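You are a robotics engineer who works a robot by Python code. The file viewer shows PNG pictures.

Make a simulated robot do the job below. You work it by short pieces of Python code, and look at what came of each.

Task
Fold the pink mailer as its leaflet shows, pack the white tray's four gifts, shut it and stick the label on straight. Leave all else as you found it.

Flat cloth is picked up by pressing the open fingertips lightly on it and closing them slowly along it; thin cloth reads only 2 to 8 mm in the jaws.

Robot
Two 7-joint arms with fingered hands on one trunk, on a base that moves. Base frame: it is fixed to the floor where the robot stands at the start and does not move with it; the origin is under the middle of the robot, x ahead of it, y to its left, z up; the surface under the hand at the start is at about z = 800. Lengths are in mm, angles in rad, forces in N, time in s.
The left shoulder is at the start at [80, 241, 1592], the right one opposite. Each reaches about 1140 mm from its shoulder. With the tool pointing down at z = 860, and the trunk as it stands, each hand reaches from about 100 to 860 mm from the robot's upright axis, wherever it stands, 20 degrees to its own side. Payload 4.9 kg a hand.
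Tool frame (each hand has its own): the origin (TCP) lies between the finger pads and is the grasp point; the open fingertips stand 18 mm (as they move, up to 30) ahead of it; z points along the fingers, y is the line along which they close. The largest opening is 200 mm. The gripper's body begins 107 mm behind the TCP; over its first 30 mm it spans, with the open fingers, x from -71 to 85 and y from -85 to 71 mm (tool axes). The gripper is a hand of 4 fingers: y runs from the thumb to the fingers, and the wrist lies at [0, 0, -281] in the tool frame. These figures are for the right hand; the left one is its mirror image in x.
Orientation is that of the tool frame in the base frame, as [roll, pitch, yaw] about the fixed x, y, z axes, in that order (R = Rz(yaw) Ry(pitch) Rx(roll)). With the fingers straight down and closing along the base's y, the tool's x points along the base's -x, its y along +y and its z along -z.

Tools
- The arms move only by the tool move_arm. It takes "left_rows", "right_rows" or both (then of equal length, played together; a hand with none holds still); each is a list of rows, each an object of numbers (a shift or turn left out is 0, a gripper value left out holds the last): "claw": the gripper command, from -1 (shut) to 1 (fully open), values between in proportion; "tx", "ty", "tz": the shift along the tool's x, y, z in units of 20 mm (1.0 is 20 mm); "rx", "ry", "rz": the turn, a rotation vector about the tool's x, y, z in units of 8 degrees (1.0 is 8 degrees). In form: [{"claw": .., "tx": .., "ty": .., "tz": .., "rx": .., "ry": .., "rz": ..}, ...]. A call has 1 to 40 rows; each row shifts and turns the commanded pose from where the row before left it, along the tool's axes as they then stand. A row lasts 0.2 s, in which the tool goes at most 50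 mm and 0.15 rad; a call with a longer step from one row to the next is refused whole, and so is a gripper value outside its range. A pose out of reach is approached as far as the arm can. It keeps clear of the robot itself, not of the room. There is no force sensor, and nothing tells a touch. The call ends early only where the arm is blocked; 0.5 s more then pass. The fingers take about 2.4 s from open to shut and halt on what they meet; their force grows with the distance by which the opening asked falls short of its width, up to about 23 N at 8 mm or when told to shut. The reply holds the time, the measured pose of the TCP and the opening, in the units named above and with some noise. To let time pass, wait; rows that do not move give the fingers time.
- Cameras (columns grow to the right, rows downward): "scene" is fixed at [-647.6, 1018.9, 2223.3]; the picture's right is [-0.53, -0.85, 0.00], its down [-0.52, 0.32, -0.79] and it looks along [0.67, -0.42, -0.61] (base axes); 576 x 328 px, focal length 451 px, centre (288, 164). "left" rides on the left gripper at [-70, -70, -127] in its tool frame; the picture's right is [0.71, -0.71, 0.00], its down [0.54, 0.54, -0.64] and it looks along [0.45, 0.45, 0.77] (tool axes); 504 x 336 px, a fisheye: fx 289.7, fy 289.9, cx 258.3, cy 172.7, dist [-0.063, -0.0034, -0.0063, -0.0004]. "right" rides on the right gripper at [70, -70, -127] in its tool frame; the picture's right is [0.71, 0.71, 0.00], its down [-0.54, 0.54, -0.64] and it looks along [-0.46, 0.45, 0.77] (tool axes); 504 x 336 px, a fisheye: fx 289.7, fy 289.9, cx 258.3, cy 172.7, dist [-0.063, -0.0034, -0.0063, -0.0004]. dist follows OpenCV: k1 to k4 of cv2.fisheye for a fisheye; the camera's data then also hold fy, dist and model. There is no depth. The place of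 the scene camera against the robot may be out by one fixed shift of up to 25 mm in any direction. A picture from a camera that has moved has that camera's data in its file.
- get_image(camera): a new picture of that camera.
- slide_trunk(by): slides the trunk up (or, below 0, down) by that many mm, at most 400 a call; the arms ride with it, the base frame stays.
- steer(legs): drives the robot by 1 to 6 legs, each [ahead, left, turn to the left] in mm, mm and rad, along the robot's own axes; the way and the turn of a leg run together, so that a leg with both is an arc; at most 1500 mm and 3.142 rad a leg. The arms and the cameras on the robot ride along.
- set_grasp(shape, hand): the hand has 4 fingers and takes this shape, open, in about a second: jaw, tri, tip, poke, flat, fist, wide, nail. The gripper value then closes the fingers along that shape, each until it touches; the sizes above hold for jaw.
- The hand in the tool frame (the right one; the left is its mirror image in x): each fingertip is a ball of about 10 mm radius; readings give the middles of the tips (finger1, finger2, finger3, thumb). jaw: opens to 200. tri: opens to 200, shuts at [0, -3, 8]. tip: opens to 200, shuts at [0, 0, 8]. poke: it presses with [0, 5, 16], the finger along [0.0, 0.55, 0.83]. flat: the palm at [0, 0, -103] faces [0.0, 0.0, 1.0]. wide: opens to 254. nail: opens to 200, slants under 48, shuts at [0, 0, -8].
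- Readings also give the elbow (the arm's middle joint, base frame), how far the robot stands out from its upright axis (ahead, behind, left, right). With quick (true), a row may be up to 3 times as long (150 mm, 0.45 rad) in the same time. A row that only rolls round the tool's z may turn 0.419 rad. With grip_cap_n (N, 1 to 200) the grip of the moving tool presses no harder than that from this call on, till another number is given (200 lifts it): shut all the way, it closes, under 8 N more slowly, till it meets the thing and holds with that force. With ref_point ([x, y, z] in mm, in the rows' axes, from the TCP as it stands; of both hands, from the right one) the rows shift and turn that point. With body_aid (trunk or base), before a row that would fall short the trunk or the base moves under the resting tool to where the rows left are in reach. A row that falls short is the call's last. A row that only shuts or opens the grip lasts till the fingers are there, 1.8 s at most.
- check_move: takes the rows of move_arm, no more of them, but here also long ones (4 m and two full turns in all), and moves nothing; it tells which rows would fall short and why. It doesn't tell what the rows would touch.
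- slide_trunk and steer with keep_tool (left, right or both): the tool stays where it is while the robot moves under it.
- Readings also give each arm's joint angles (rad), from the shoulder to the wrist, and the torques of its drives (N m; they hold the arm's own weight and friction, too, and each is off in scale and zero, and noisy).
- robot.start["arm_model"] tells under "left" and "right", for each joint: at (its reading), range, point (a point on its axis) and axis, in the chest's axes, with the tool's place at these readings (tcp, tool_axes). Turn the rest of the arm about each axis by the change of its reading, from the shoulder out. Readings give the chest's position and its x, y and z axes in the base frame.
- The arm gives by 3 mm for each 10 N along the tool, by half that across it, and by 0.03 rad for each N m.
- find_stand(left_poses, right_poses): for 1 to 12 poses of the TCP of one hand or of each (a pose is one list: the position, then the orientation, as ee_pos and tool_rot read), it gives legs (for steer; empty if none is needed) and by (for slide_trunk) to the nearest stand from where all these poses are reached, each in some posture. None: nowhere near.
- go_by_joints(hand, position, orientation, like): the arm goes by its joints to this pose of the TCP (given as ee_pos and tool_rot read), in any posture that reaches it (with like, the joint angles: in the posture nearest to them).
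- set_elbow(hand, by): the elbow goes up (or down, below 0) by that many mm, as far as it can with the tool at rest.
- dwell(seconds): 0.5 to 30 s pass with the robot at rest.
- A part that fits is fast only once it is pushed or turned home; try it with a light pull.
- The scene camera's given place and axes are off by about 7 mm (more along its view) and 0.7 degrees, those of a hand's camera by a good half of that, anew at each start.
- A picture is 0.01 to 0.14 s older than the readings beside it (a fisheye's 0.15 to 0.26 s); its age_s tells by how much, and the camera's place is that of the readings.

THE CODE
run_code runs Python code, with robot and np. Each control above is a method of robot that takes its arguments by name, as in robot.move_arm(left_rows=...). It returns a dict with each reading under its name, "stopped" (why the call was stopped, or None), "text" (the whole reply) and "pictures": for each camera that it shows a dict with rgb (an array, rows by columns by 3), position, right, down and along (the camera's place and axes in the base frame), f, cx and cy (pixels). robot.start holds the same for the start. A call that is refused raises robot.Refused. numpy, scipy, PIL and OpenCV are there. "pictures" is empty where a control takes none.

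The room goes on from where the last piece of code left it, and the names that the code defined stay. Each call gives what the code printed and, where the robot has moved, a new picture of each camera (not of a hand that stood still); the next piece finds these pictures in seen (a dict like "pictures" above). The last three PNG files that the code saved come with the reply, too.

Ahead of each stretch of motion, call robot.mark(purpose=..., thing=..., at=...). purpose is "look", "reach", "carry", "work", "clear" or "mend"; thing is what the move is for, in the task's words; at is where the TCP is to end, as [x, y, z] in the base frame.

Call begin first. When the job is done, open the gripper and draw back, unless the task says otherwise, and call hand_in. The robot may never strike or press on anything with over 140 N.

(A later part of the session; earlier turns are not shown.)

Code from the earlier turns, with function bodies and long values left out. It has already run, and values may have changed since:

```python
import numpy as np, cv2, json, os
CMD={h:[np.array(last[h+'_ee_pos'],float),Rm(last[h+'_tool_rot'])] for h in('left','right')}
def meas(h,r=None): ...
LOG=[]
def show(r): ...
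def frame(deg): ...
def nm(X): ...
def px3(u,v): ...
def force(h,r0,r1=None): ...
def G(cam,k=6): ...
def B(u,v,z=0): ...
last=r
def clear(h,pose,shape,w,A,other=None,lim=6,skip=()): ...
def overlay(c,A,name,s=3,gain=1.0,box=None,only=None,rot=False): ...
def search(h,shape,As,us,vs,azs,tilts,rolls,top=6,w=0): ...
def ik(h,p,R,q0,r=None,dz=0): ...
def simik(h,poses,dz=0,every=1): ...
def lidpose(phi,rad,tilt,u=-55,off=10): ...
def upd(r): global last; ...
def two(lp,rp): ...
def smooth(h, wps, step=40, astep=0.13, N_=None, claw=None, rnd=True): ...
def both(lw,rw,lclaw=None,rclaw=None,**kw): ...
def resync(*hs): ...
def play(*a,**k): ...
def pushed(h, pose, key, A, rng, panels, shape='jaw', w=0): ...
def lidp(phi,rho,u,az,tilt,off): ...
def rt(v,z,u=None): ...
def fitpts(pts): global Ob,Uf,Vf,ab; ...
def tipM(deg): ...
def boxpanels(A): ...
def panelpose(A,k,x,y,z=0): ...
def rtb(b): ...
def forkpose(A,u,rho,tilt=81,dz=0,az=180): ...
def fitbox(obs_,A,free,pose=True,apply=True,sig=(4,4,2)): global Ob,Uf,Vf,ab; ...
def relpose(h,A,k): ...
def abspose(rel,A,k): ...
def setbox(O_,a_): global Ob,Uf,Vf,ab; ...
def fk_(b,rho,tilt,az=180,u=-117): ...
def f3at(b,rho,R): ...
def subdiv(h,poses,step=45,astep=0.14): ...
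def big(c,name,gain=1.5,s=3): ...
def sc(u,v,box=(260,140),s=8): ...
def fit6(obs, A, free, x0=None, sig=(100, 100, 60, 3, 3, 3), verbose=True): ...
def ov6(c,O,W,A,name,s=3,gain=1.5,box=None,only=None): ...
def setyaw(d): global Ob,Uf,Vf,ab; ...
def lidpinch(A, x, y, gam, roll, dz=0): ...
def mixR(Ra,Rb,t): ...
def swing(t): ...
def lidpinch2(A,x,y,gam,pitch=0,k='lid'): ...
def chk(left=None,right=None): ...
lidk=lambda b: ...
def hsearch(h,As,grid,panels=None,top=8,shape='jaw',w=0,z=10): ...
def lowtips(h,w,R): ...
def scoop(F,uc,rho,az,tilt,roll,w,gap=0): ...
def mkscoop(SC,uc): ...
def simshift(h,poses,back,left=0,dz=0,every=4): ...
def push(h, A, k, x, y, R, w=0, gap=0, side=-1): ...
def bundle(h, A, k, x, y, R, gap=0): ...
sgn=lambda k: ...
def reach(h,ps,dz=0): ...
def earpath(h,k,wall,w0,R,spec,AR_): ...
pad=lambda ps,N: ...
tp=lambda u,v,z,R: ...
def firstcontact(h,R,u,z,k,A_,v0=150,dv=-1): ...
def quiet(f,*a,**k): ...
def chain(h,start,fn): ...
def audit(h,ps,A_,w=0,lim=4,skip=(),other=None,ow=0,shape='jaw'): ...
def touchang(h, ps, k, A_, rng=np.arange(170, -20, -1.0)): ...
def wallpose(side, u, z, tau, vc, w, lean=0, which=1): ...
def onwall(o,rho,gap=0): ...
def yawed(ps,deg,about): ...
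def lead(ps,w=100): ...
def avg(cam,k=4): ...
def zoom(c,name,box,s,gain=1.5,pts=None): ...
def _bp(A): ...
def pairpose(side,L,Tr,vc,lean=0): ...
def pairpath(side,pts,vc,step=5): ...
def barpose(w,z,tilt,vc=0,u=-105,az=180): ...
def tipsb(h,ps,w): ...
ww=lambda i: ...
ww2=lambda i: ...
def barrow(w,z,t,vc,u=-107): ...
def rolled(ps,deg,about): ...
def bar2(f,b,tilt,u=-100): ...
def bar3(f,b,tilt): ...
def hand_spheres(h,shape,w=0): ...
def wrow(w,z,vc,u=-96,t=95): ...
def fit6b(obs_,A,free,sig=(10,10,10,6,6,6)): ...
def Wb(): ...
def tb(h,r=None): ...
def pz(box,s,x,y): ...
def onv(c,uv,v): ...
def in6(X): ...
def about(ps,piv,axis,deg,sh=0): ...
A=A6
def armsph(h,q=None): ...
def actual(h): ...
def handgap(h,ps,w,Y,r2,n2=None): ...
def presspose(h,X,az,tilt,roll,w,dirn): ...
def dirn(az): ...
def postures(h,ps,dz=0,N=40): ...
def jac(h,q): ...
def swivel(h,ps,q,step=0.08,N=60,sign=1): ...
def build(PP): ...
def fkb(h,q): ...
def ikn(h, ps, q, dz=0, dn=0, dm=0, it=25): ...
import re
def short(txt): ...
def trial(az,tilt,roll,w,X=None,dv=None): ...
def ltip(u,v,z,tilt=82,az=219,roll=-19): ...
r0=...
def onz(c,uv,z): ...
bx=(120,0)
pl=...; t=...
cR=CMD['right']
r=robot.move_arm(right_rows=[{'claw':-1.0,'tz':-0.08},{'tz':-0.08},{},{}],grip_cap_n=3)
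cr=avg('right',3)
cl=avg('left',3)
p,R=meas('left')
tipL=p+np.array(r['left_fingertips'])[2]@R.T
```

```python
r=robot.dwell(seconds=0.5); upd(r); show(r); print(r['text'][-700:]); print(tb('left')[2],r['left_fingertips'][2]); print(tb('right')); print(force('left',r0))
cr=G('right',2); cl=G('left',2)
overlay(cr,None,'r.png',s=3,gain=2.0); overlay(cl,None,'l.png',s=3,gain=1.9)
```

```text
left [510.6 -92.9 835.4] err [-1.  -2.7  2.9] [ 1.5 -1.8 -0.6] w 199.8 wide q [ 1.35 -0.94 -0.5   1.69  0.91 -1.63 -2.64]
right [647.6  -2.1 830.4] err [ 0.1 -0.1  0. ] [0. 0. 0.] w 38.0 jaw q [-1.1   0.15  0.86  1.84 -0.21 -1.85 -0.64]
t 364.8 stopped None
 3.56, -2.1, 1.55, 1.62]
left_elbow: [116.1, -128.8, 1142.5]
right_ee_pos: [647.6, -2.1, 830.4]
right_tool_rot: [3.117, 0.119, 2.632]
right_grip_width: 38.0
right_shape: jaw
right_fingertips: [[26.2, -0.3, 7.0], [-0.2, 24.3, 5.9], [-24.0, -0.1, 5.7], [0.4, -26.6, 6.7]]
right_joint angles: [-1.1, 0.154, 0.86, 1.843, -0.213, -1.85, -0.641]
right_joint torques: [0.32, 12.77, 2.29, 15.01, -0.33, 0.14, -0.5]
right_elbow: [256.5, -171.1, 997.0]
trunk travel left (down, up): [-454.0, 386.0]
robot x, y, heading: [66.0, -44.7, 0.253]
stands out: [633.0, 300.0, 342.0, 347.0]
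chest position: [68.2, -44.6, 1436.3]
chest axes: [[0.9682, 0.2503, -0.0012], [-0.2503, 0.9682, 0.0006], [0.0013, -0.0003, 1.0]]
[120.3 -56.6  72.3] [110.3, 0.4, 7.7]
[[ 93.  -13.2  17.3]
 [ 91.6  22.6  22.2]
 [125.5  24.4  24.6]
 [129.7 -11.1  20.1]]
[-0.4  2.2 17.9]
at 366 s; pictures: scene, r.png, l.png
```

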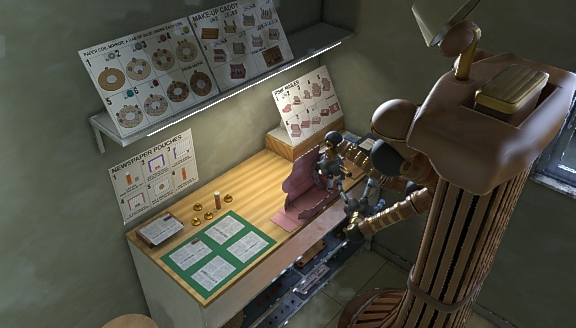

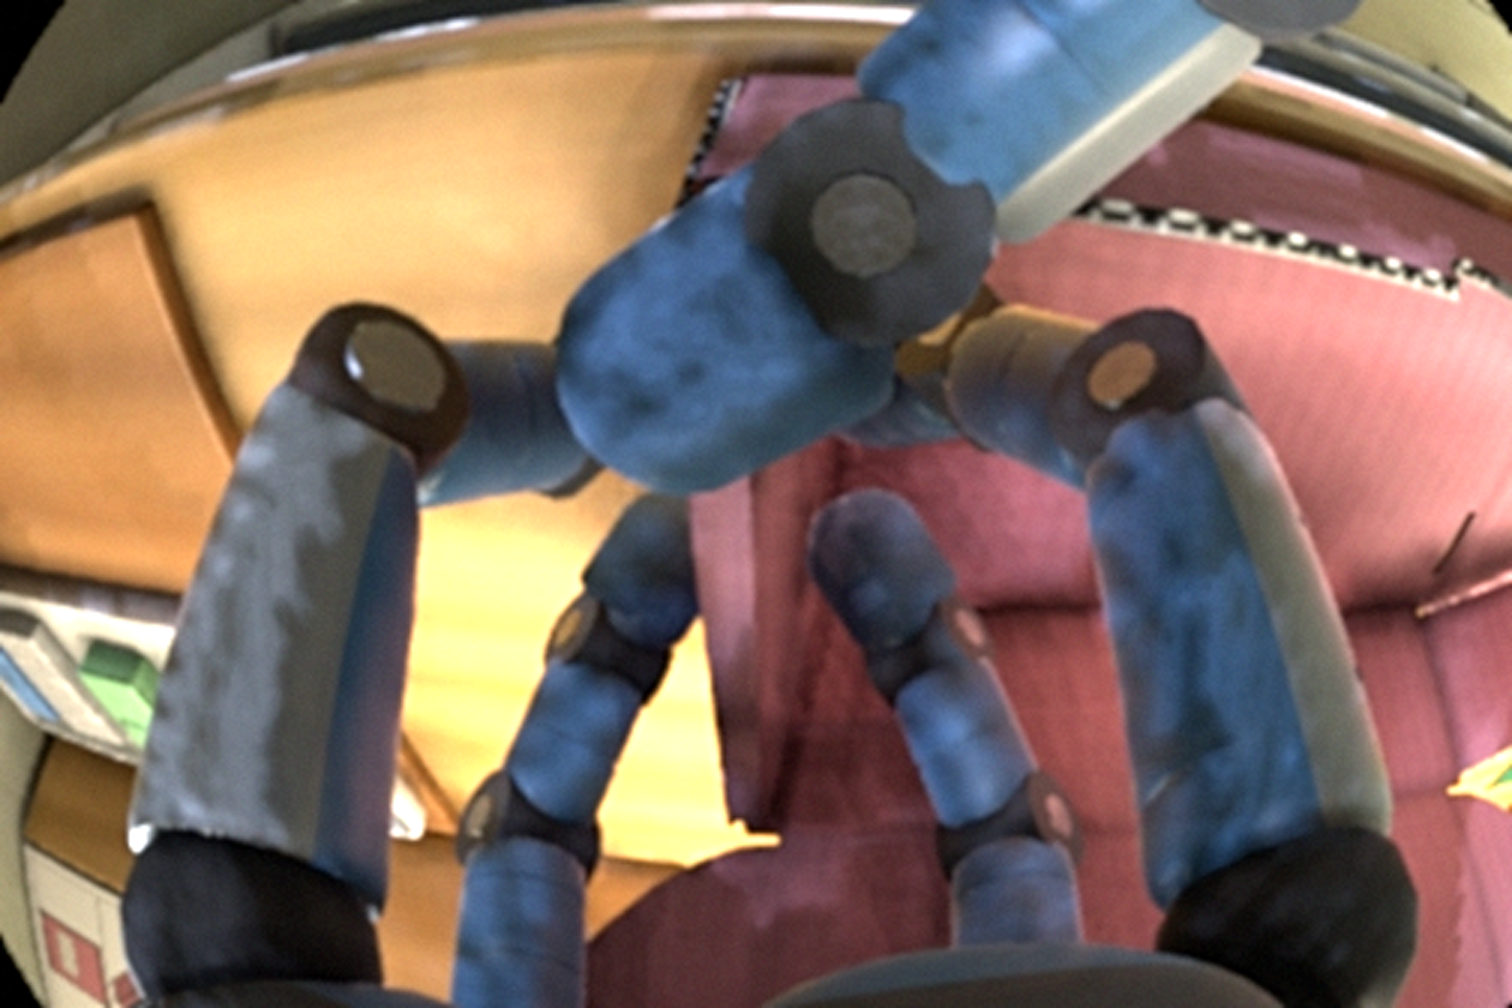

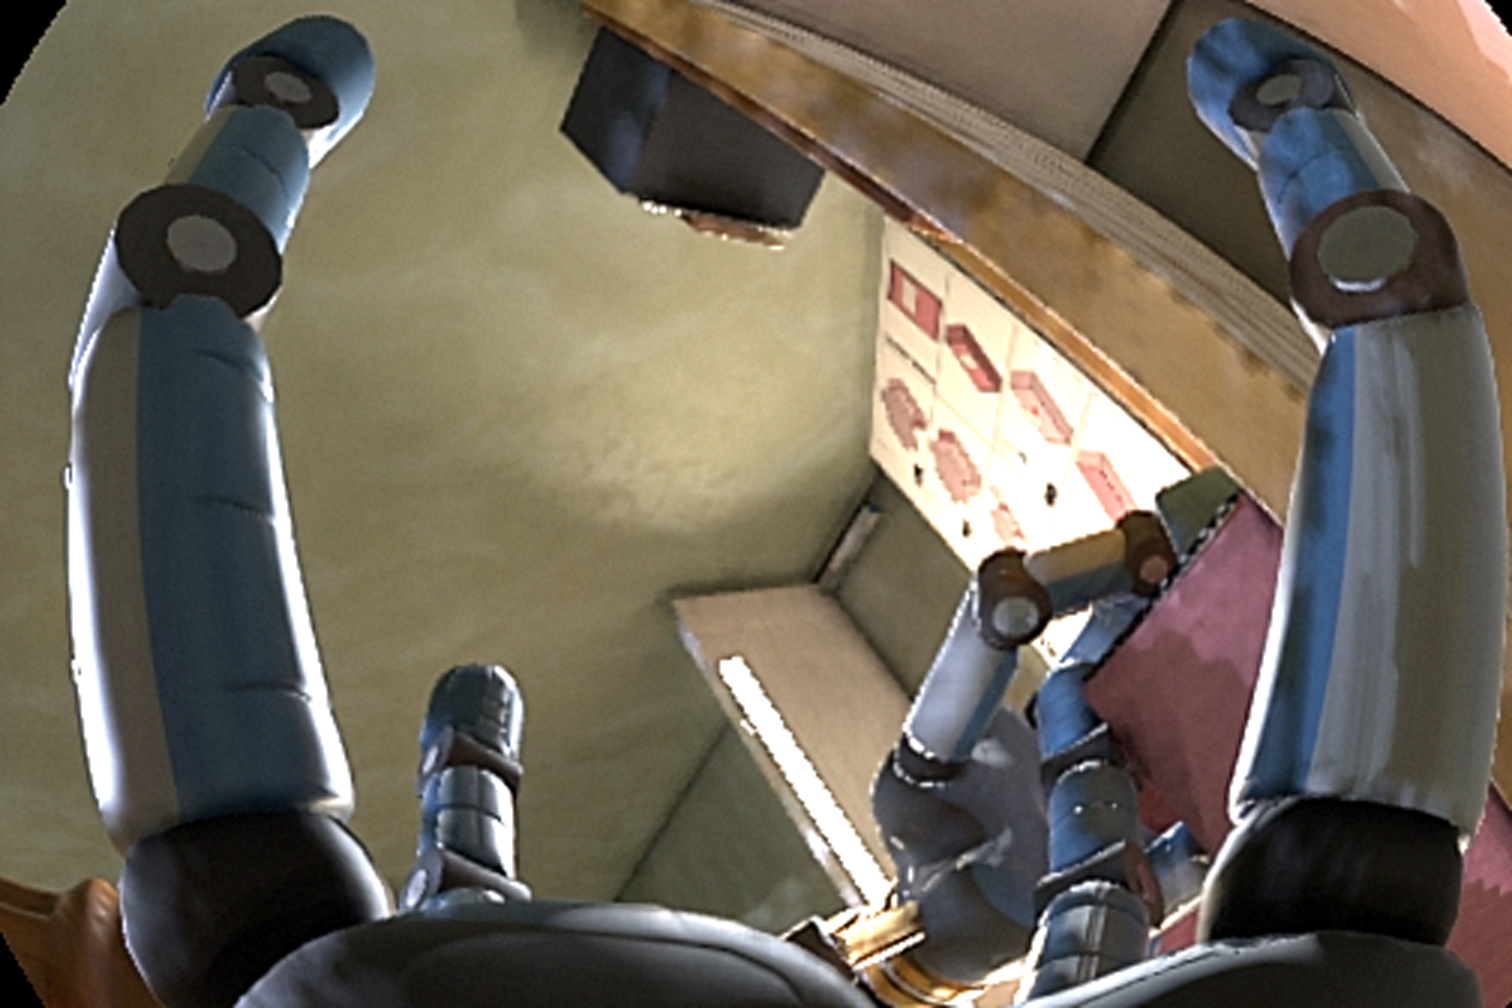

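```python
cr=avg('right',3)
obs=[(cr,('oR',68,0),(745,78)),(cr,('oR',-68,62.5),(733,820)),(cr,('base',-102.4,21.5),(1473,514)),(cr,('base',-102.4,49),(1437,571)),(cr,('lid',-98.5,0),(1450,791)),(cr,('B',-106,0),(1420,612)),(cr,('lid',98.5,0),(779,840))]
O6,W6,A6=fit6b(obs,A,['B','oR'],sig=(20,20,1,1,1,10))
Ob=np.array([O6[0],O6[1],803.]); ab=np.degrees(np.arctan2(W6[1,1],W6[0,1])); Uf,Vf=frame(ab); A=A6
print(nm(Ob),ab)
for x,y in [(1085,218),(1260,245),(1455,298)]: print('front top',onz(cr,px3(x,y),63.3).round(1))
for x,y in [(835,460),(800,720)]: print('foot',onz(cr,px3(x,y),2).round(1))
print(tb('right'),tb('left')[2])
A.update(F=85,sR=68,iR=104)
overlay(cr,A,'r.png',s=3,gain=2.0)
```

```text
d [ 4.4 -6.   0.4  0.5  0.3  4.5] {'B': 83.5, 'oR': 89.7} rms 0.62 [-0.8, -0.4, -0.0, 0.1, 0.6, -0.7, -0.1, 1.1, -0.5, -0.3, -0.6, 0.1, 1.2, -0.5]
[618.8 -64.1 803. ] 16.442545190683962
front top [ 68.6 -73.5  63.3]
front top [ 47.4 -73.7  63.3]
front top [ 13.8 -73.   63.3]
foot [91.2 15.7  2. ]
foot [ 97.1 123.5   2. ]
[[ 87.7 -14.1  17.3]
 [ 89.2  21.6  22.2]
 [123.1  20.7  24.6]
 [124.5 -15.   20.1]] [111.5 -59.6  72.3]
at 370 s; pictures: r.png
```

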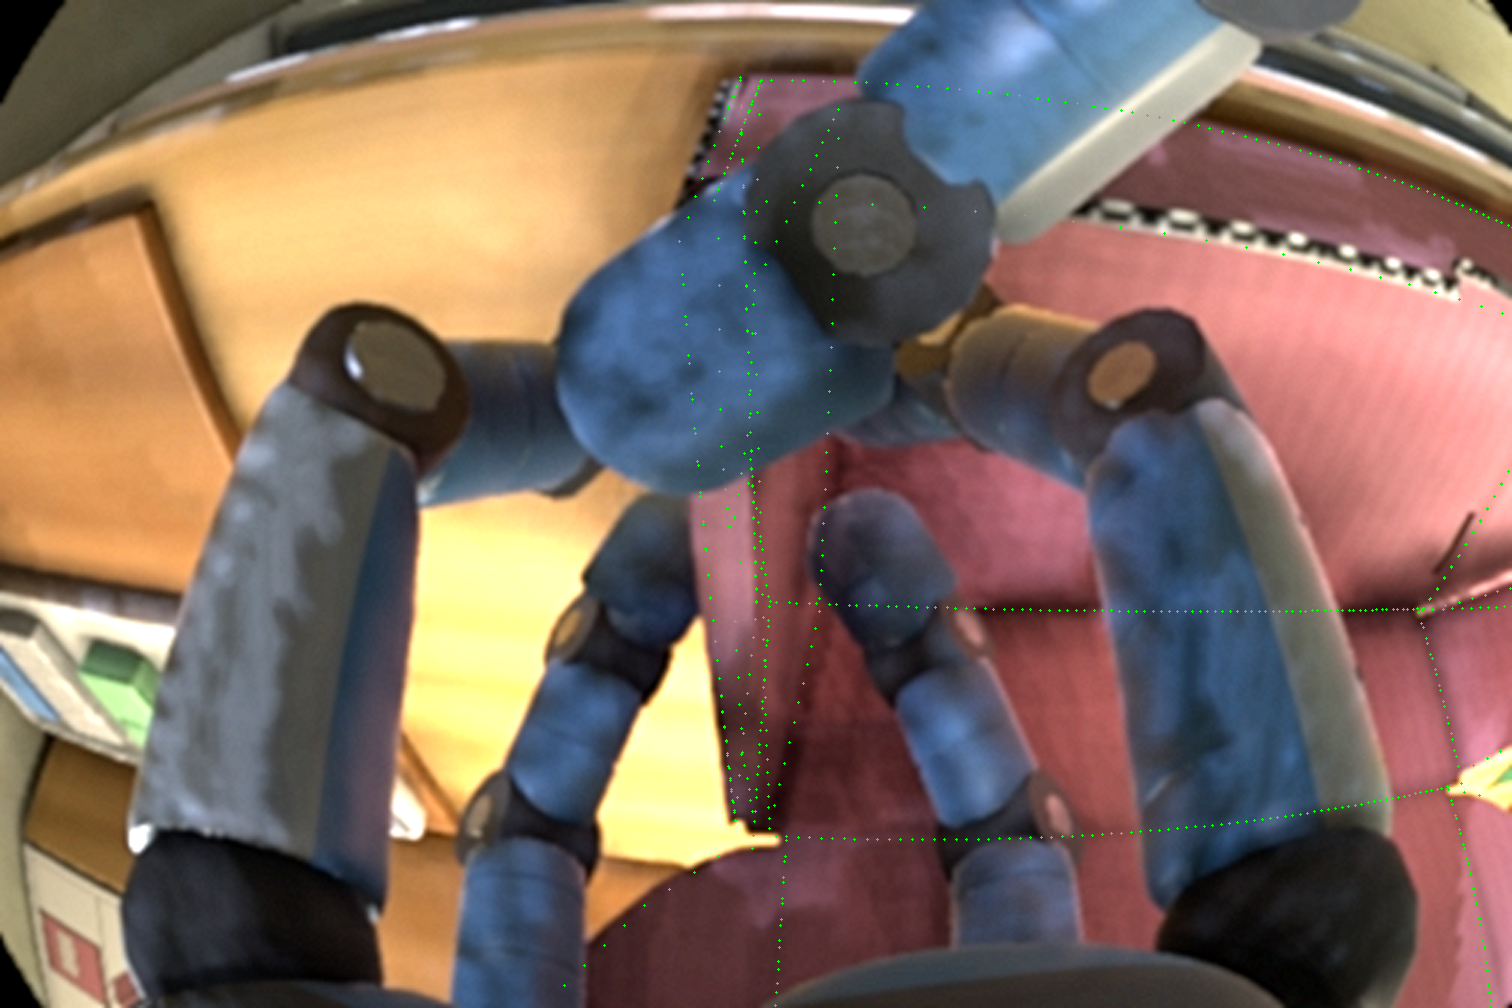

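```python
Yl,rl,nl=actual('left'); Yla,rla=armsph('left')
cR=CMD['right']
def pw(L_,tau,w,vc=8,lean=6): return wallpose(1,L_[0],L_[1],tau,vc,w,lean)
wps=[pw((80,26),0,50,6),pw((74,42),6,50),pw((76,62),14,50),pw((86,84),26,36),pw((101,88),33,18)]
for ps,w in zip(wps,(50,50,50,36,18)):
    print(tipsb('right',ps,w).round().tolist(),handgap('right',ps,w,Yl,rl,nl),handgap('right',ps,w,Yla,rla)[:2],clear('right',ps,'jaw',w,A,lim=3,skip=('iR','oR','eFR','eBR','sR'))[:3])
pr=smooth('right',wps,step=14,astep=0.1)
print(len(pr),short(chk(None,pr+[pw((102,66),33,18)])))
```

```text
[[80.0, -19.0, 23.0], [80.0, 31.0, 29.0], [130.0, 31.0, 29.0], [130.0, -19.0, 23.0]] (16, 'f1p', 'f3m') (214, 'cam') []
[[74.0, -17.0, 39.0], [74.0, 33.0, 45.0], [123.0, 33.0, 39.0], [123.0, -16.0, 34.0]] (18, 'thm', 'f3tip') (224, 'cam') []
[[76.0, -17.0, 59.0], [76.0, 33.0, 65.0], [124.0, 34.0, 53.0], [124.0, -15.0, 48.0]] (21, 'thm', 'f3tip') (238, 'f1p') []
[[86.0, -12.0, 82.0], [86.0, 28.0, 86.0], [122.0, 30.0, 69.0], [122.0, -10.0, 65.0]] (26, 'thd', 'f3tip') (258, 'f1p') []
[[101.0, -5.0, 87.0], [101.0, 21.0, 89.0], [124.0, 23.0, 75.0], [124.0, -4.0, 72.0]] (34, 'thd', 'f3tip') (276, 'f1p') []
7 every row is in reach
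at 373 s; pictures: scene
```

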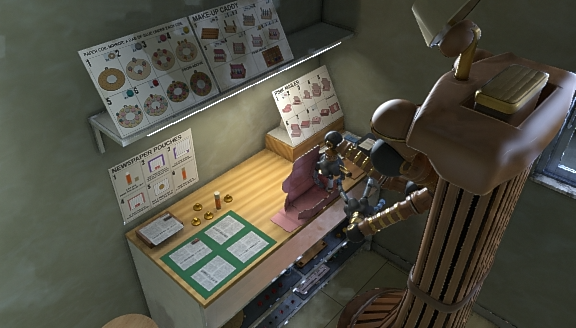

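```python
wps=[pw((80,26),0,52,6),pw((73,42),5,52),pw((73,62),10,52),pw((82,84),18,52)]
pr=[(cR[0]+[0,0,0.5],cR[1],-0.48)]+smooth('right',wps,step=14,astep=0.1)
robot.mark(purpose='reach',thing='top of the right side wall',at=[float(x) for x in pw((101,76),33,18)[0]])
t=chk(None,pr); print(short(t))
if t.startswith('every'):
    r=play(right=pr,grip_cap_n=200); print(tb('right'),tb('left')[2])
    cr=avg('right',3)
    overlay(cr,A,'r.png',s=3,gain=2.0)
```

```text
every row is in reach
  >> right joints allow a turn about the tool's z of: [0.349, -2.269]
left [510.5 -93.2 835.2] err [-1.1 -3.   2.7] [ 1.6 -1.7 -0.5] w 199.8 wide q [ 1.35 -0.94 -0.5   1.69  0.91 -1.63 -2.64]
right [652.6  -6.8 886.9] err [-0.1 -3.1  0.2] [0.  0.1 0.1] w 53.3 jaw q [-0.98  0.18  0.98  1.95  0.18 -1.96 -0.76]
t 375.0 stopped None
[[ 84.7 -18.2  81.9]
 [ 84.2  31.4  87. ]
 [131.7  33.2  70.9]
 [134.1 -15.8  66.2]] [111.8 -59.7  72. ]
at 375 s; pictures: scene, right, r.png
```

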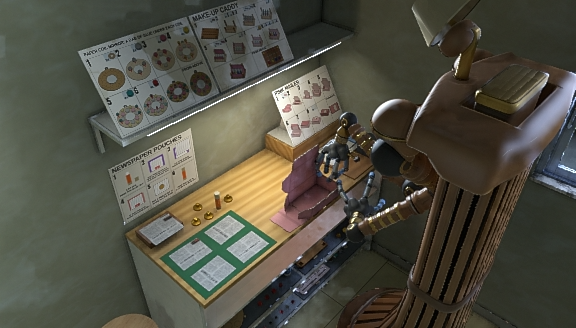

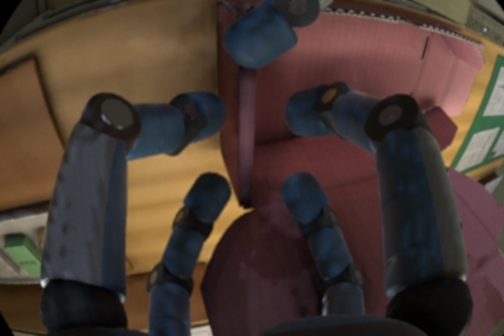

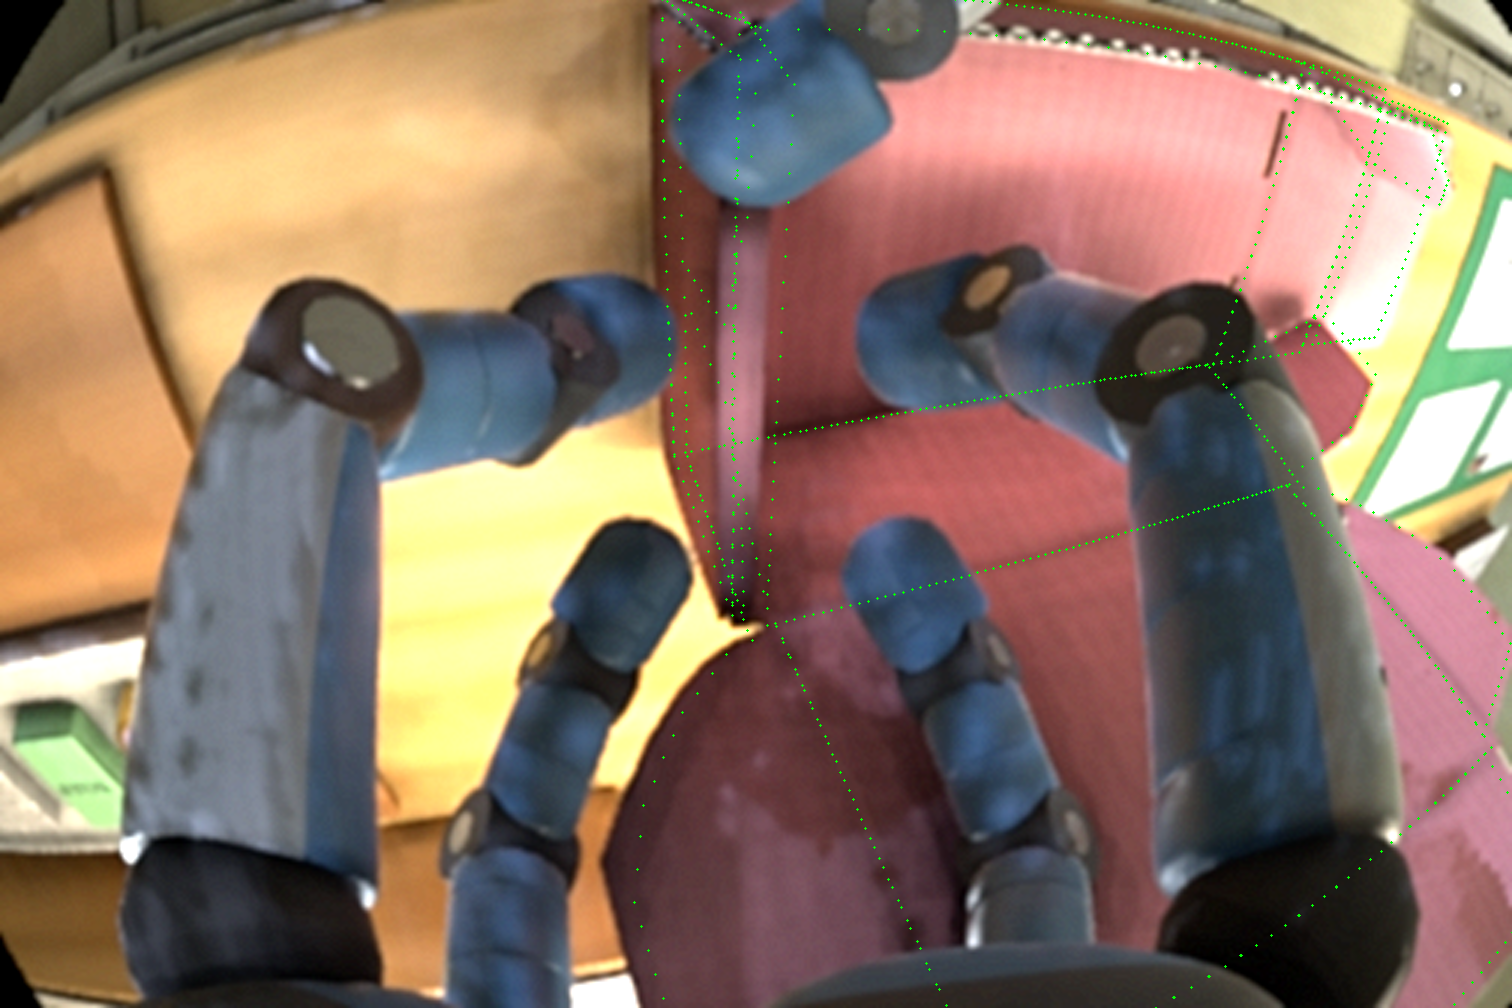

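```python
wps=[pw((79,66),10,48,6),pw((82,50),4,40,4),pw((84,43),3,36,4)]
pr=smooth('right',wps,step=14,astep=0.1,claw=-0.63)
print([handgap('right',p_,37,Yl,rl,nl)[0] for p_ in pr],tipsb('right',pr[-1],37).tolist())
robot.mark(purpose='reach',thing='right inner wall of the pink mailer',at=[float(x) for x in pr[-1][0]])
t=chk(None,pr+[(pr[-1][0]+[0,0,-25.],pr[-1][1])]); print(short(t))
if t.startswith('every'):
    r=play(right=pr); print(tb('right'),tb('left')[2],force('left',r0))
    cr=avg('right',3)
    overlay(cr,A,'r.png',s=3,gain=2.0)
```

```text
[22, 18, 16] [[83.6, -16.0, 40.9], [83.6, 24.0, 45.1], [123.9, 24.3, 43.0], [123.9, -15.8, 38.8]]
every row is in reach
  >> right joints allow a turn about the tool's z of: [1.047, -2.269]
left [510.6 -93.1 835.3] err [-1.  -2.9  2.8] [ 1.5 -1.6 -0.5] w 199.8 wide q [ 1.35 -0.94 -0.5   1.69  0.91 -1.63 -2.64]
right [646.2  -1.3 851.9] err [-0.7 -0.5 -1. ] [ 0.1 -0.1  0. ] w 39.2 jaw q [-1.05  0.14  0.87  1.91 -0.08 -1.88 -0.67]
t 376.1 stopped None
[[ 88.3 -12.8  43. ]
 [ 88.6  18.5  45.8]
 [119.2  18.5  45.4]
 [121.2 -14.7  39.9]] [111.7 -59.5  71.9] [ 0.8  2.2 18.6]
at 376 s; pictures: scene, right, r.png
```

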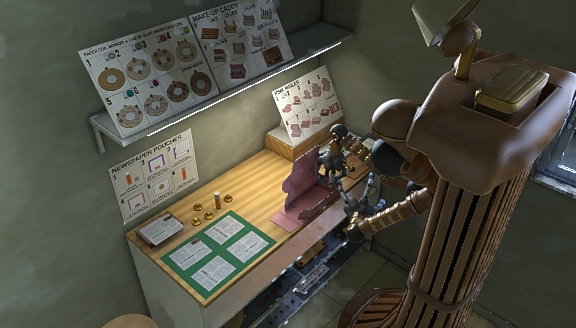

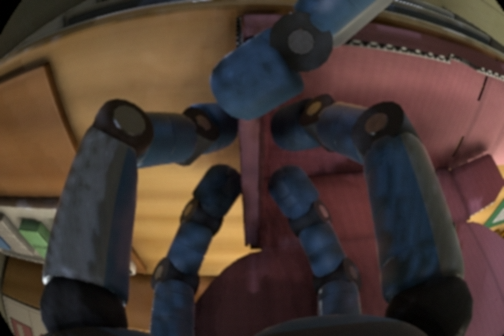

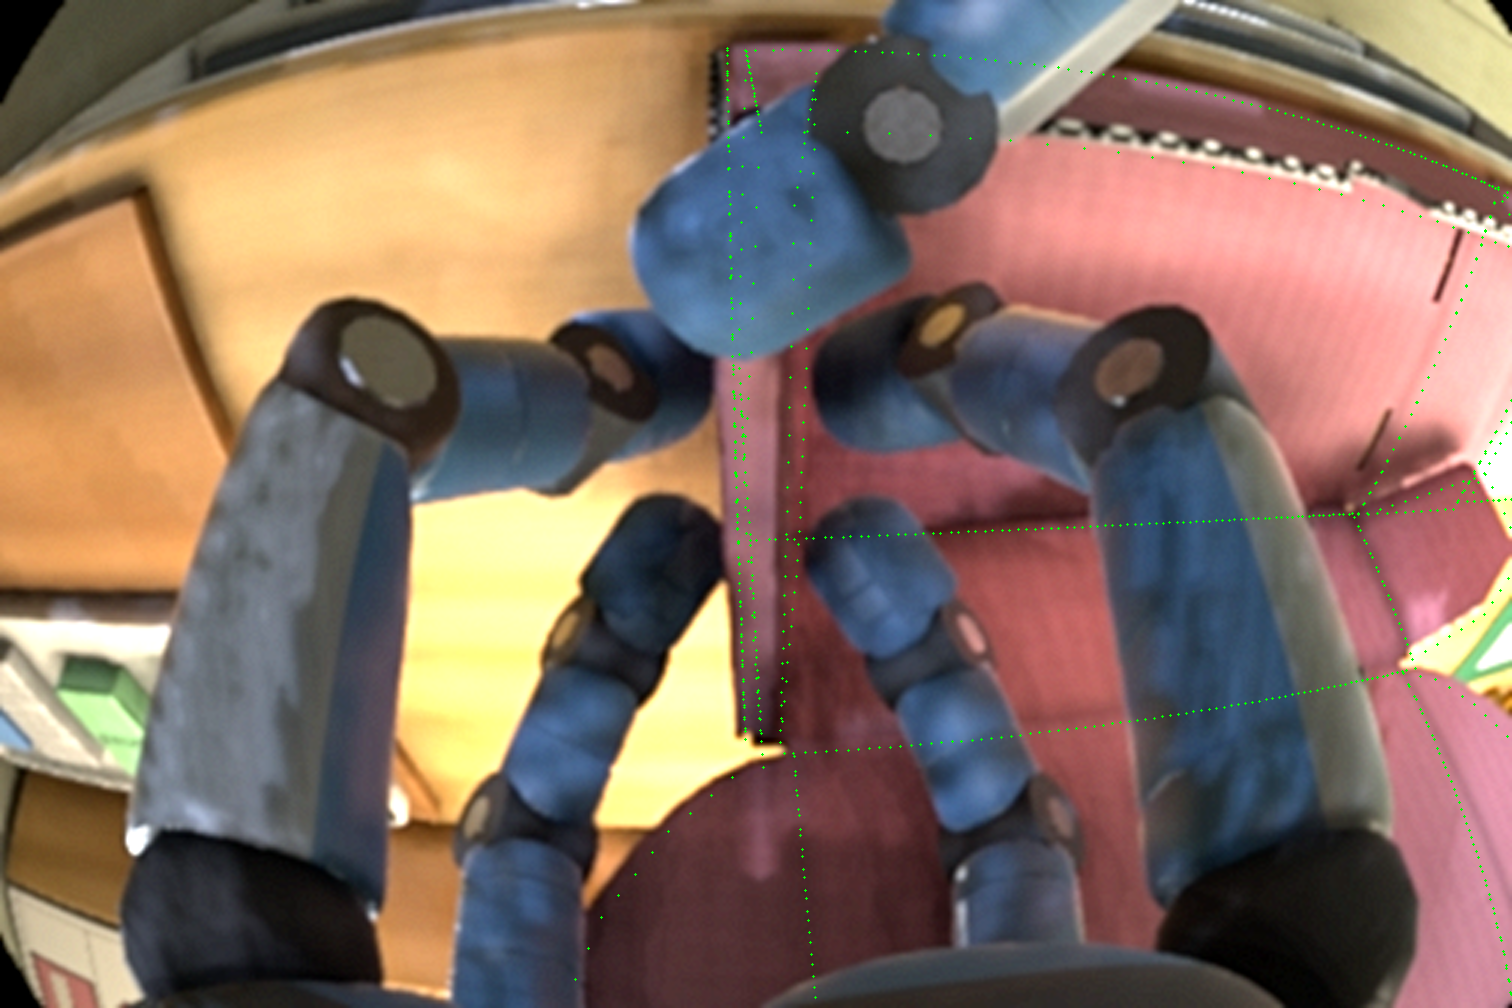

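```python
cR=CMD['right']
pr=[(cR[0]+np.array([0,0,-d]),cR[1],-1.0) for d in (3,6,9,12,15,18)]
robot.mark(purpose='work',thing='right inner wall tabs of the pink mailer',at=[float(x) for x in pr[-1][0]])
r1_=last
r=play(right=pr,grip_cap_n=12); print(r['text'][:200]); print(tb('right'),tb('left')[2],force('left',r0),force('right',r1_))
cr=G('right',3)
zoom(cr,'r.png',(170,0,370,300),4,2.2)
```

```text
>> right joints allow a turn about the tool's z of: [1.396, -2.269]
left [510.1 -93.3 835.2] err [-1.5 -3.1  2.7] [ 1.5 -1.6 -0.5] w 199.8 wide q [ 1.35 -0.94 -0.5   1.69  0.91 -1.63 -2.63]
right [647.2  -1.  841.8] err [ 0.3 -0.2  6.9] [ 0.2 -0.3  0. ] w 36.3 jaw q [-1.04  0.14  0.86  1.89 -0.07 -1.86 -0.66]
t 377.6 stopped None
time: 377.6
left_ee_pos: [510.1, -93.3, 835.2]
left_tool_rot: [1.643, -0.369, 0.786]
left_grip_width: 199.8
left_shape: wide
left_fingertips: [[-109.7, -0.2, 7.7], [0.0, 109.7, 8.0], [109.4, 0.0, 7.1]
[[ 89.6  -5.6  36.7]
 [ 90.5  12.7  37.5]
 [118.2  12.7  36.2]
 [118.3 -10.4  32.3]] [111.5 -61.   71.2] [-2.8  2.7 19. ] [ 0.4 -1.9 20.6]
at 378 s; pictures: scene, right, r.png
```

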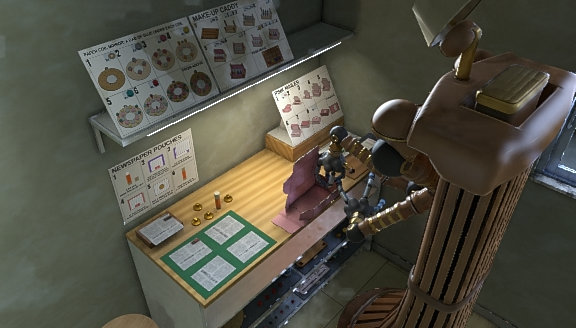

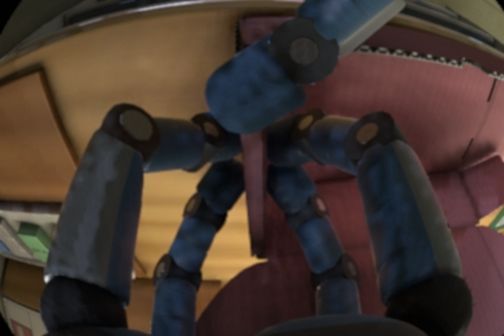

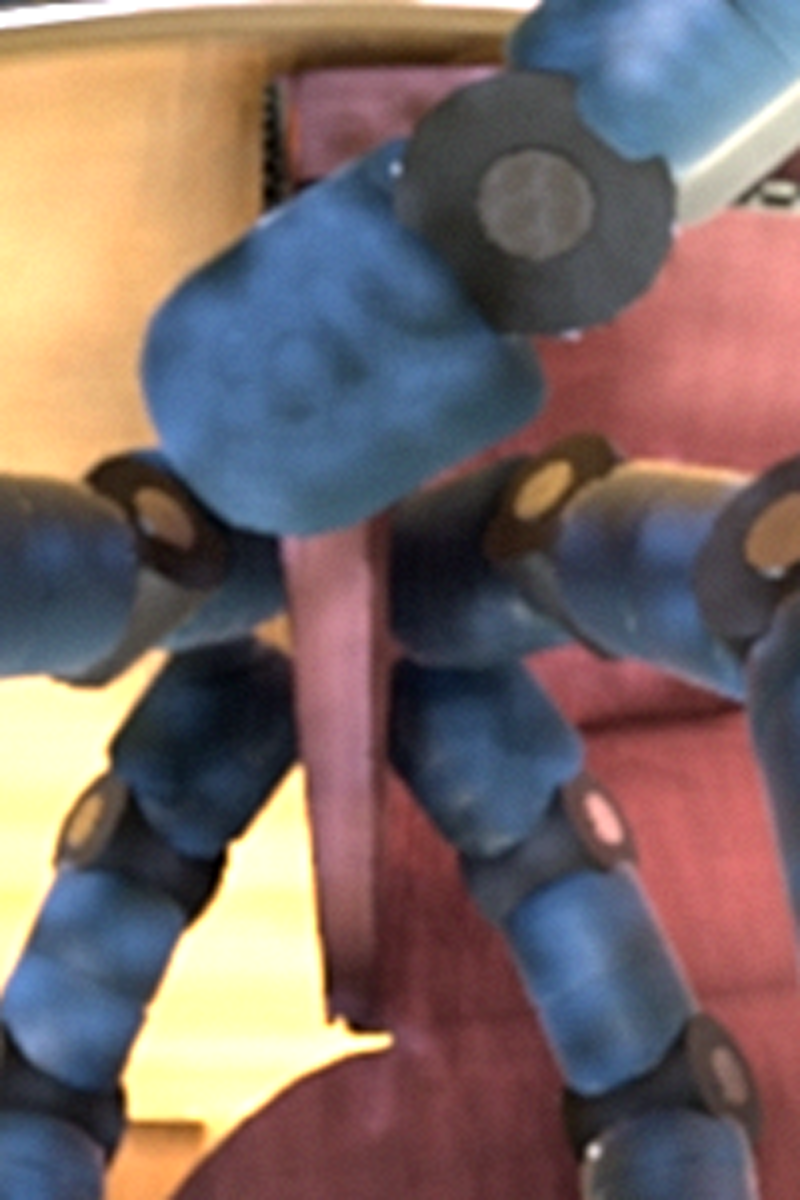

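```python
cR=CMD['right']
pr=[(cR[0]+np.array([0,0,d]),cR[1],-1.0) for d in (0.5,1,1.5,2)]
r=play(right=pr,grip_cap_n=200); print(tb('right'),tb('left')[2],force('left',r0),force('right',r1_))
cr=G('right',3)
zoom(cr,'r.png',(170,0,370,300),4,2.2)
```

```text
>> right joints allow a turn about the tool's z of: [1.396, -2.269]
left [509.6 -93.9 833.7] err [-2.  -3.7  1.2] [ 1.5 -1.6 -0.5] w 199.8 wide q [ 1.35 -0.94 -0.5   1.69  0.91 -1.63 -2.63]
right [647.6  -2.5 839.6] err [ 0.7 -1.7  2.7] [ 0.1 -0.3  0. ] w 36.1 jaw q [-1.1   0.15  0.92  1.88 -0.08 -1.86 -0.68]
t 378.6 stopped None
[[ 94.8  -3.5  35.1]
 [ 93.3  11.3  37.1]
 [118.   10.1  36. ]
 [118.2  -7.5  32.3]] [111.9 -61.6  69.7] [-3.4  2.6 18.2] [ 1.  -2.4  8.4]
at 379 s; pictures: scene, r.png
```

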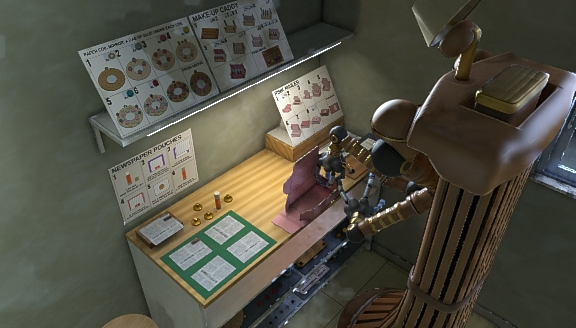

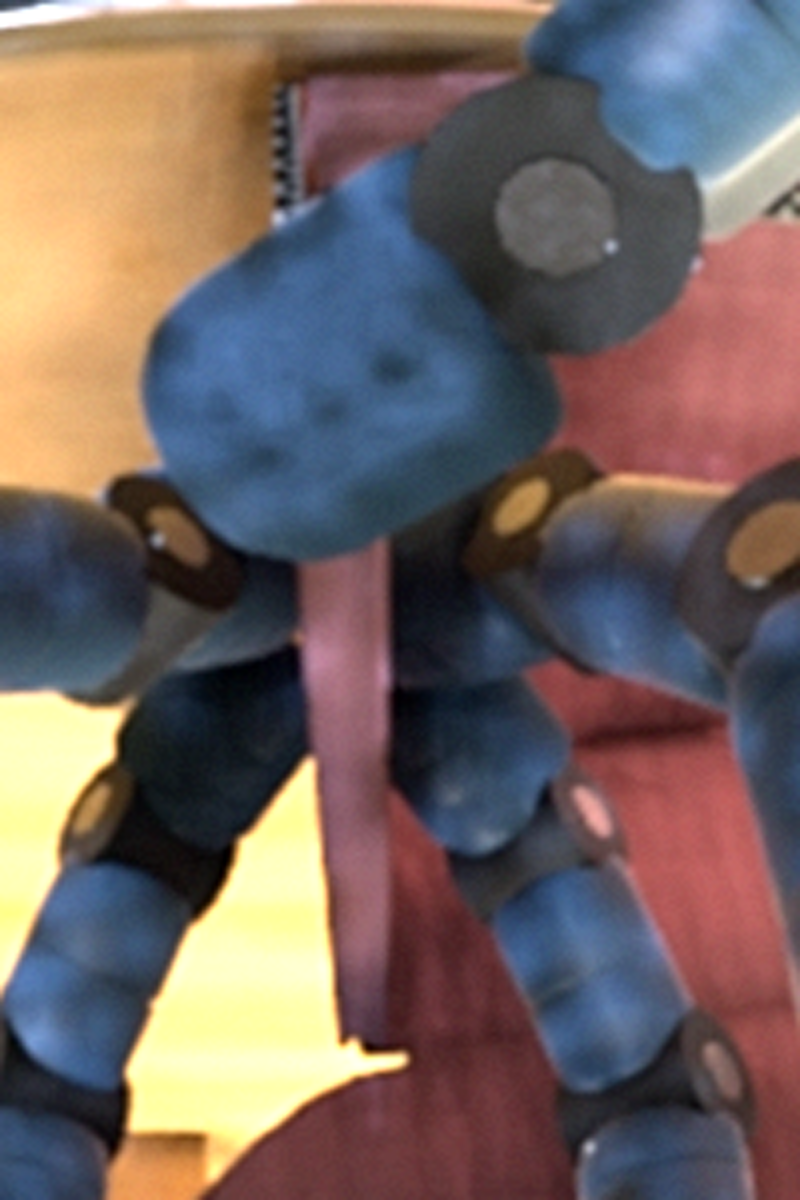

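```python
print(last['text']); print([k for k in robot.start]); print([k for k in last])
print([ (i,[l for l in r_['text'].split('\n') if 'click' in l.lower() or 'hear' in l.lower() or 'sound' in l.lower()]) for i,r_ in enumerate(LOG) if re.search('click|hear|sound',r_['text'].lower())])
```

```text
time: 378.6
left_ee_pos: [509.6, -93.9, 833.7]
left_tool_rot: [1.643, -0.369, 0.786]
left_grip_width: 199.8
left_shape: wide
left_fingertips: [[-109.7, -0.2, 7.7], [0.0, 109.7, 8.0], [109.4, 0.0, 7.1], [-0.2, -110.1, 7.9]]
left_joint angles: [1.353, -0.941, -0.499, 1.691, 0.913, -1.634, -2.634]
left_joint torques: [1.1, -15.09, -1.75, 3.34, -1.69, 1.73, 1.68]
left_elbow: [115.9, -126.6, 1140.5]
right_ee_pos: [647.6, -2.5, 839.6]
right_tool_rot: [3.027, 0.041, 2.644]
right_grip_width: 36.1
right_shape: jaw
right_fingertips: [[12.9, 2.9, 1.3], [3.4, 14.6, 1.0], [-13.1, -3.9, 0.7], [-0.7, -16.7, 2.4]]
right_joint angles: [-1.096, 0.147, 0.922, 1.881, -0.084, -1.855, -0.677]
right_joint torques: [-1.71, 11.0, 0.84, 11.42, 0.83, 0.18, -0.34]
right_elbow: [256.8, -175.5, 996.1]
right joints allow a turn about the tool's z of: [1.396, -2.269]
trunk travel left (down, up): [-454.0, 386.0]
robot x, y, heading: [65.9, -44.8, 0.253]
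stands out: [633.0, 300.0, 341.0, 348.0]
chest position: [67.4, -45.5, 1435.1]
chest axes: [[0.9682, 0.2503, -0.0006], [-0.2503, 0.9682, 0.0009], [0.0008, -0.0007, 1.0]]
['stopped', 'text', 'time', 'left_ee_pos', 'left_tool_rot', 'left_grip_width', 'left_shape', 'left_fingertips', 'left_joint angles', 'left_joint torques', 'left_elbow', 'right_ee_pos', 'right_tool_rot', 'right_grip_width', 'right_shape', 'right_fingertips', 'right_joint angles', 'right_joint torques', 'right_elbow', 'trunk travel left (down, up)', 'robot x, y, heading', 'stands out', 'chest position', 'chest axes', 'pictures', 'arm_model']
['stopped', 'text', 'time', 'left_ee_pos', 'left_tool_rot', 'left_grip_width', 'left_shape', 'left_fingertips', 'left_joint angles', 'left_joint torques', 'left_elbow', 'right_ee_pos', 'right_tool_rot', 'right_grip_width', 'right_shape', 'right_fingertips', 'right_joint angles', 'right_joint torques', 'right_elbow', "right joints allow a turn about the tool's z of", 'trunk travel left (down, up)', 'robot x, y, heading', 'stands out', 'chest position', 'chest axes', 'pictures']
[]
at 379 s; pictures: none, as the robot has not moved
```

```python
cR=CMD['right']
pr=[(cR[0]+[0,0,-3.],cR[1]),(cR[0]+[0,0,-5.],cR[1]),(cR[0]+[0,0,-1.],cR[1]),(cR[0]+[0,0,2.],cR[1],-0.42)]
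pr+= [about((cR[0]+[0,0,2.],cR[1]),B(107,0,35),Vf,-8)]
t=chk(None,pr); print(short(t))
if t.startswith('every'):
    r=play(right=pr); print(tb('right'),tb('left')[2],force('left',r0))
    cr=avg('right',3)
    zoom(cr,'r.png',(170,0,370,300),4,2.4)
```

```text
every row is in reach
  >> right joints allow a turn about the tool's z of: [0.873, -2.443]
left [509.8 -93.6 833.8] err [-1.8 -3.4  1.3] [ 1.3 -1.5 -0.5] w 199.6 wide q [ 1.35 -0.94 -0.5   1.69  0.91 -1.63 -2.63]
right [6.461e+02 3.000e-01 8.384e+02] err [-0.8  1.  -0.1] [0.1 0.1 0.2] w 46.8 jaw q [-1.11  0.16  0.86  1.85 -0.24 -1.87 -0.66]
t 380.1 stopped None
[[ 87.   -9.3  30.5]
 [ 85.6  15.4  31.9]
 [120.2  15.1  36.7]
 [121.  -13.9  31.7]] [111.6 -61.3  69.5] [-1.7  0.3 15.8]
at 380 s; pictures: scene, right, r.png
```

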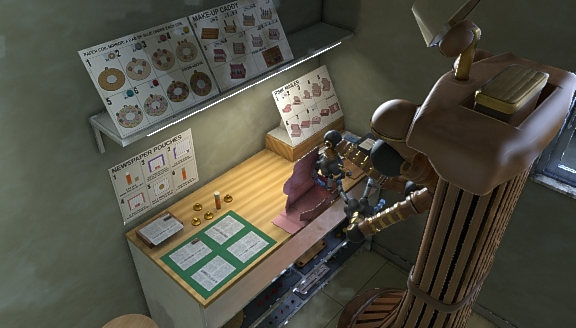

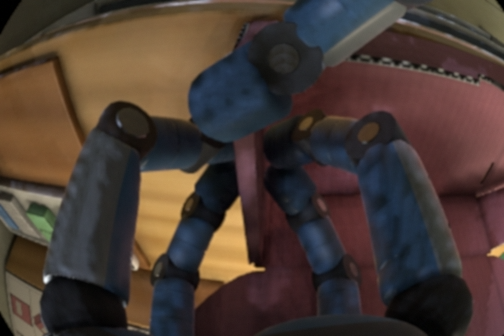

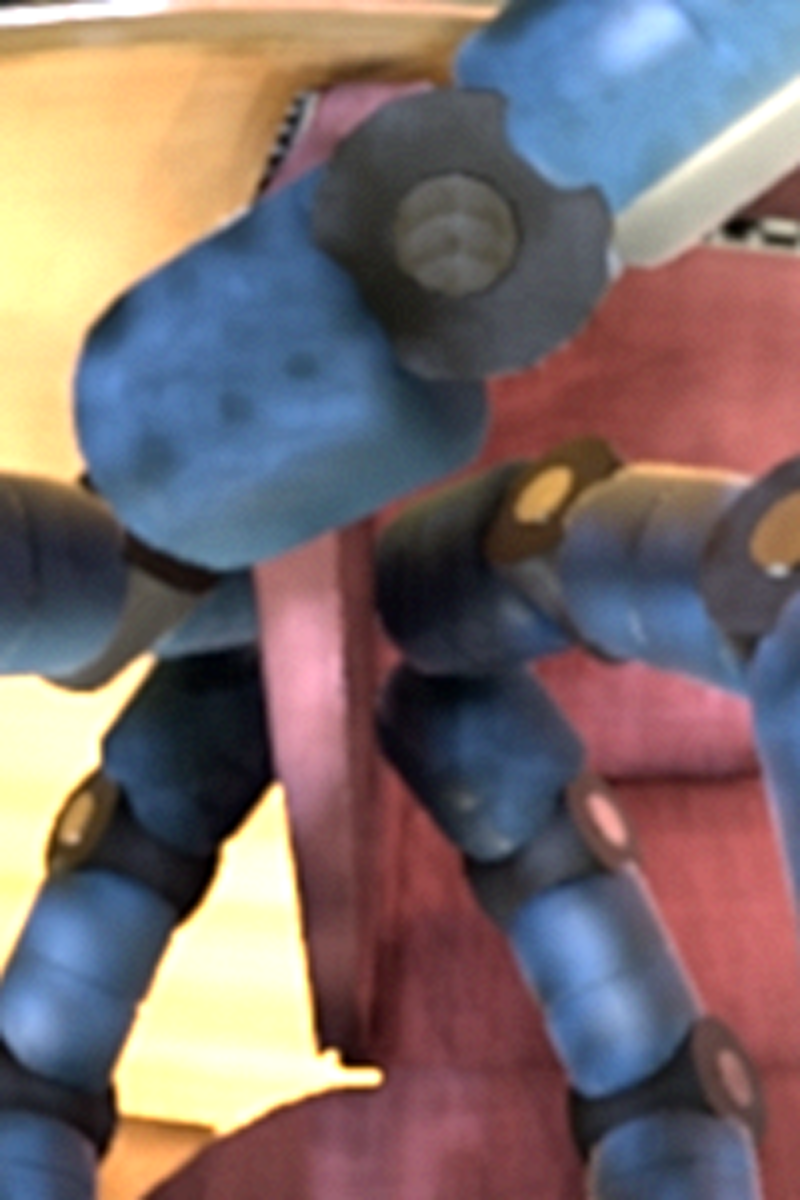

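```python
cLp=CMD['left']
def lsh(du,dv,dz,dt=0): return about((cLp[0]+Uf*du+Vf*dv+[0,0,dz],cLp[1]),B(112+du,-60+dv,72+dz),np.cross(cLp[1][:,2],[0,0,1.])/np.linalg.norm(np.cross(cLp[1][:,2],[0,0,1.])),dt)
pl=[lsh(0,0,7,1),lsh(0,0,14,2.5),lsh(-3,-3,22,4),lsh(-18,-22,25,5)]
print([np.degrees(np.arccos(-q_[1][2,2])).round() for q_ in pl])
t=chk(pl,None); print(short(t))
if t.startswith('every'):
    robot.mark(purpose='clear',thing='top of the right side wall',at=[float(x) for x in pl[-1][0]])
    r=play(left=pl); r=robot.dwell(seconds=0.6); upd(r); print(tb('right'),tb('left')[2])
    cr=avg('right',3)
    zoom(cr,'r.png',(170,0,370,300),4,2.4)
```

```text
[np.float64(87.0), np.float64(88.0), np.float64(90.0), np.float64(91.0)]
every row is in reach
  >> left joints allow a turn about the tool's z of: [0.0, -0.175]
left [486.3 -86.  853.9] err [-1.8 -4.2 -2.7] [-0.1  0.8 -0.6] w 199.0 wide q [ 1.34 -0.95 -0.44  1.72  0.98 -1.74 -2.59]
right [6.460e+02 2.000e-01 8.384e+02] err [-0.9  0.9 -0.1] [0.1 0.  0. ] w 58.0 jaw q [-1.11  0.16  0.86  1.86 -0.24 -1.87 -0.66]
t 381.5 stopped None
[[ 78.4 -22.3  21.2]
 [ 77.6  31.4  26.7]
 [132.2  32.6  31.8]
 [132.5 -21.5  25.5]] [ 96.3 -80.5  85. ]
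at 382 s; pictures: scene, right, left, r.png
```

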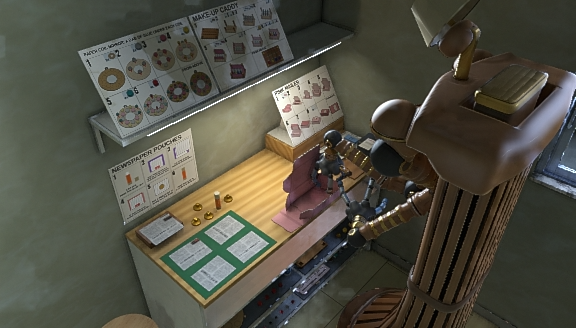

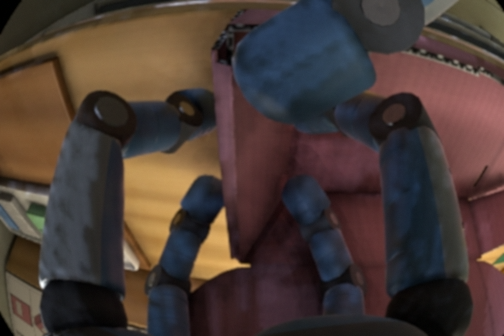

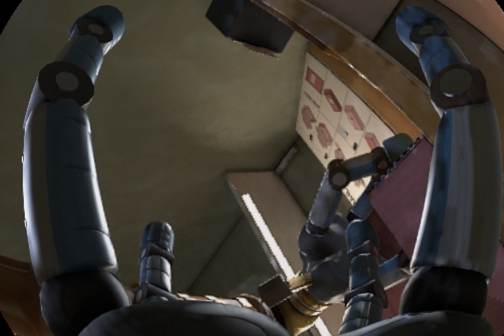

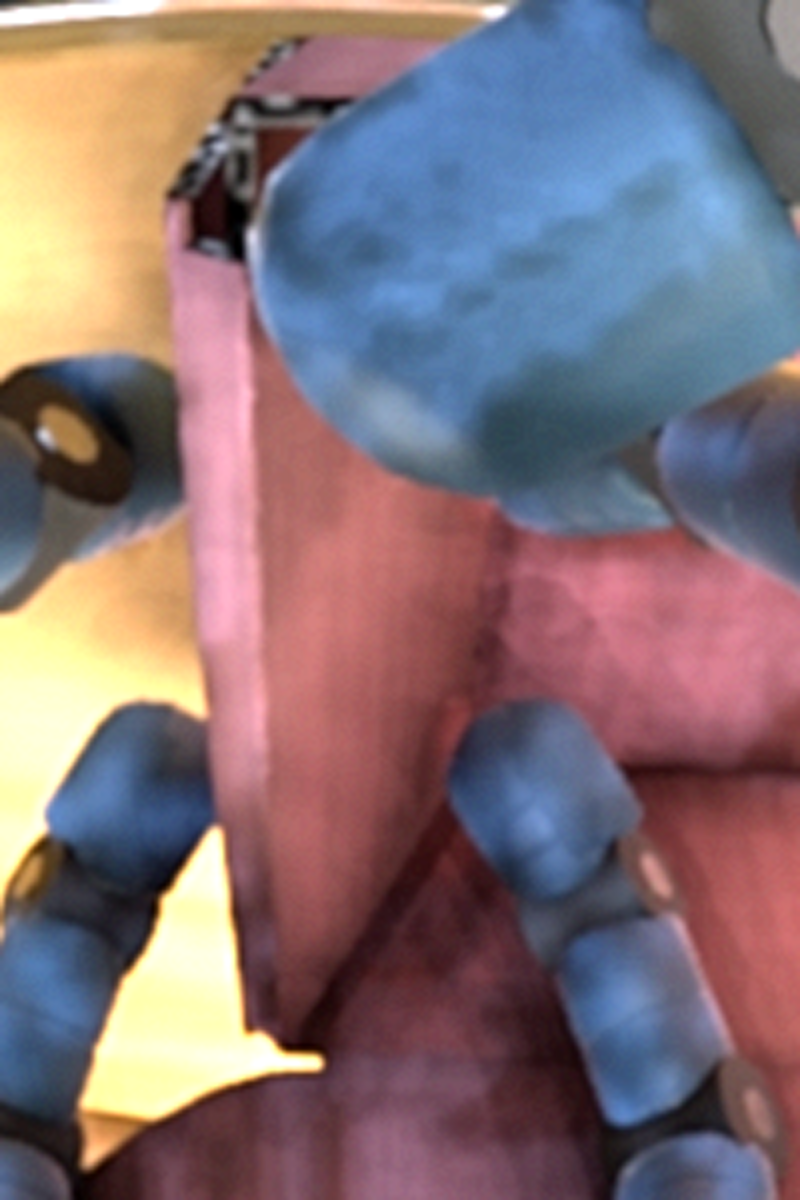

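```python
cl=avg('left',3)
overlay(cr,A,'r.png',s=3,gain=2.0); overlay(cl,A,'l.png',s=3,gain=1.9)
cs=avg('scene',3); zoom(cs,'s.png',(260,130,400,250),7,1.3)
```

```text
at 382 s; pictures: r.png, l.png, s.png
```

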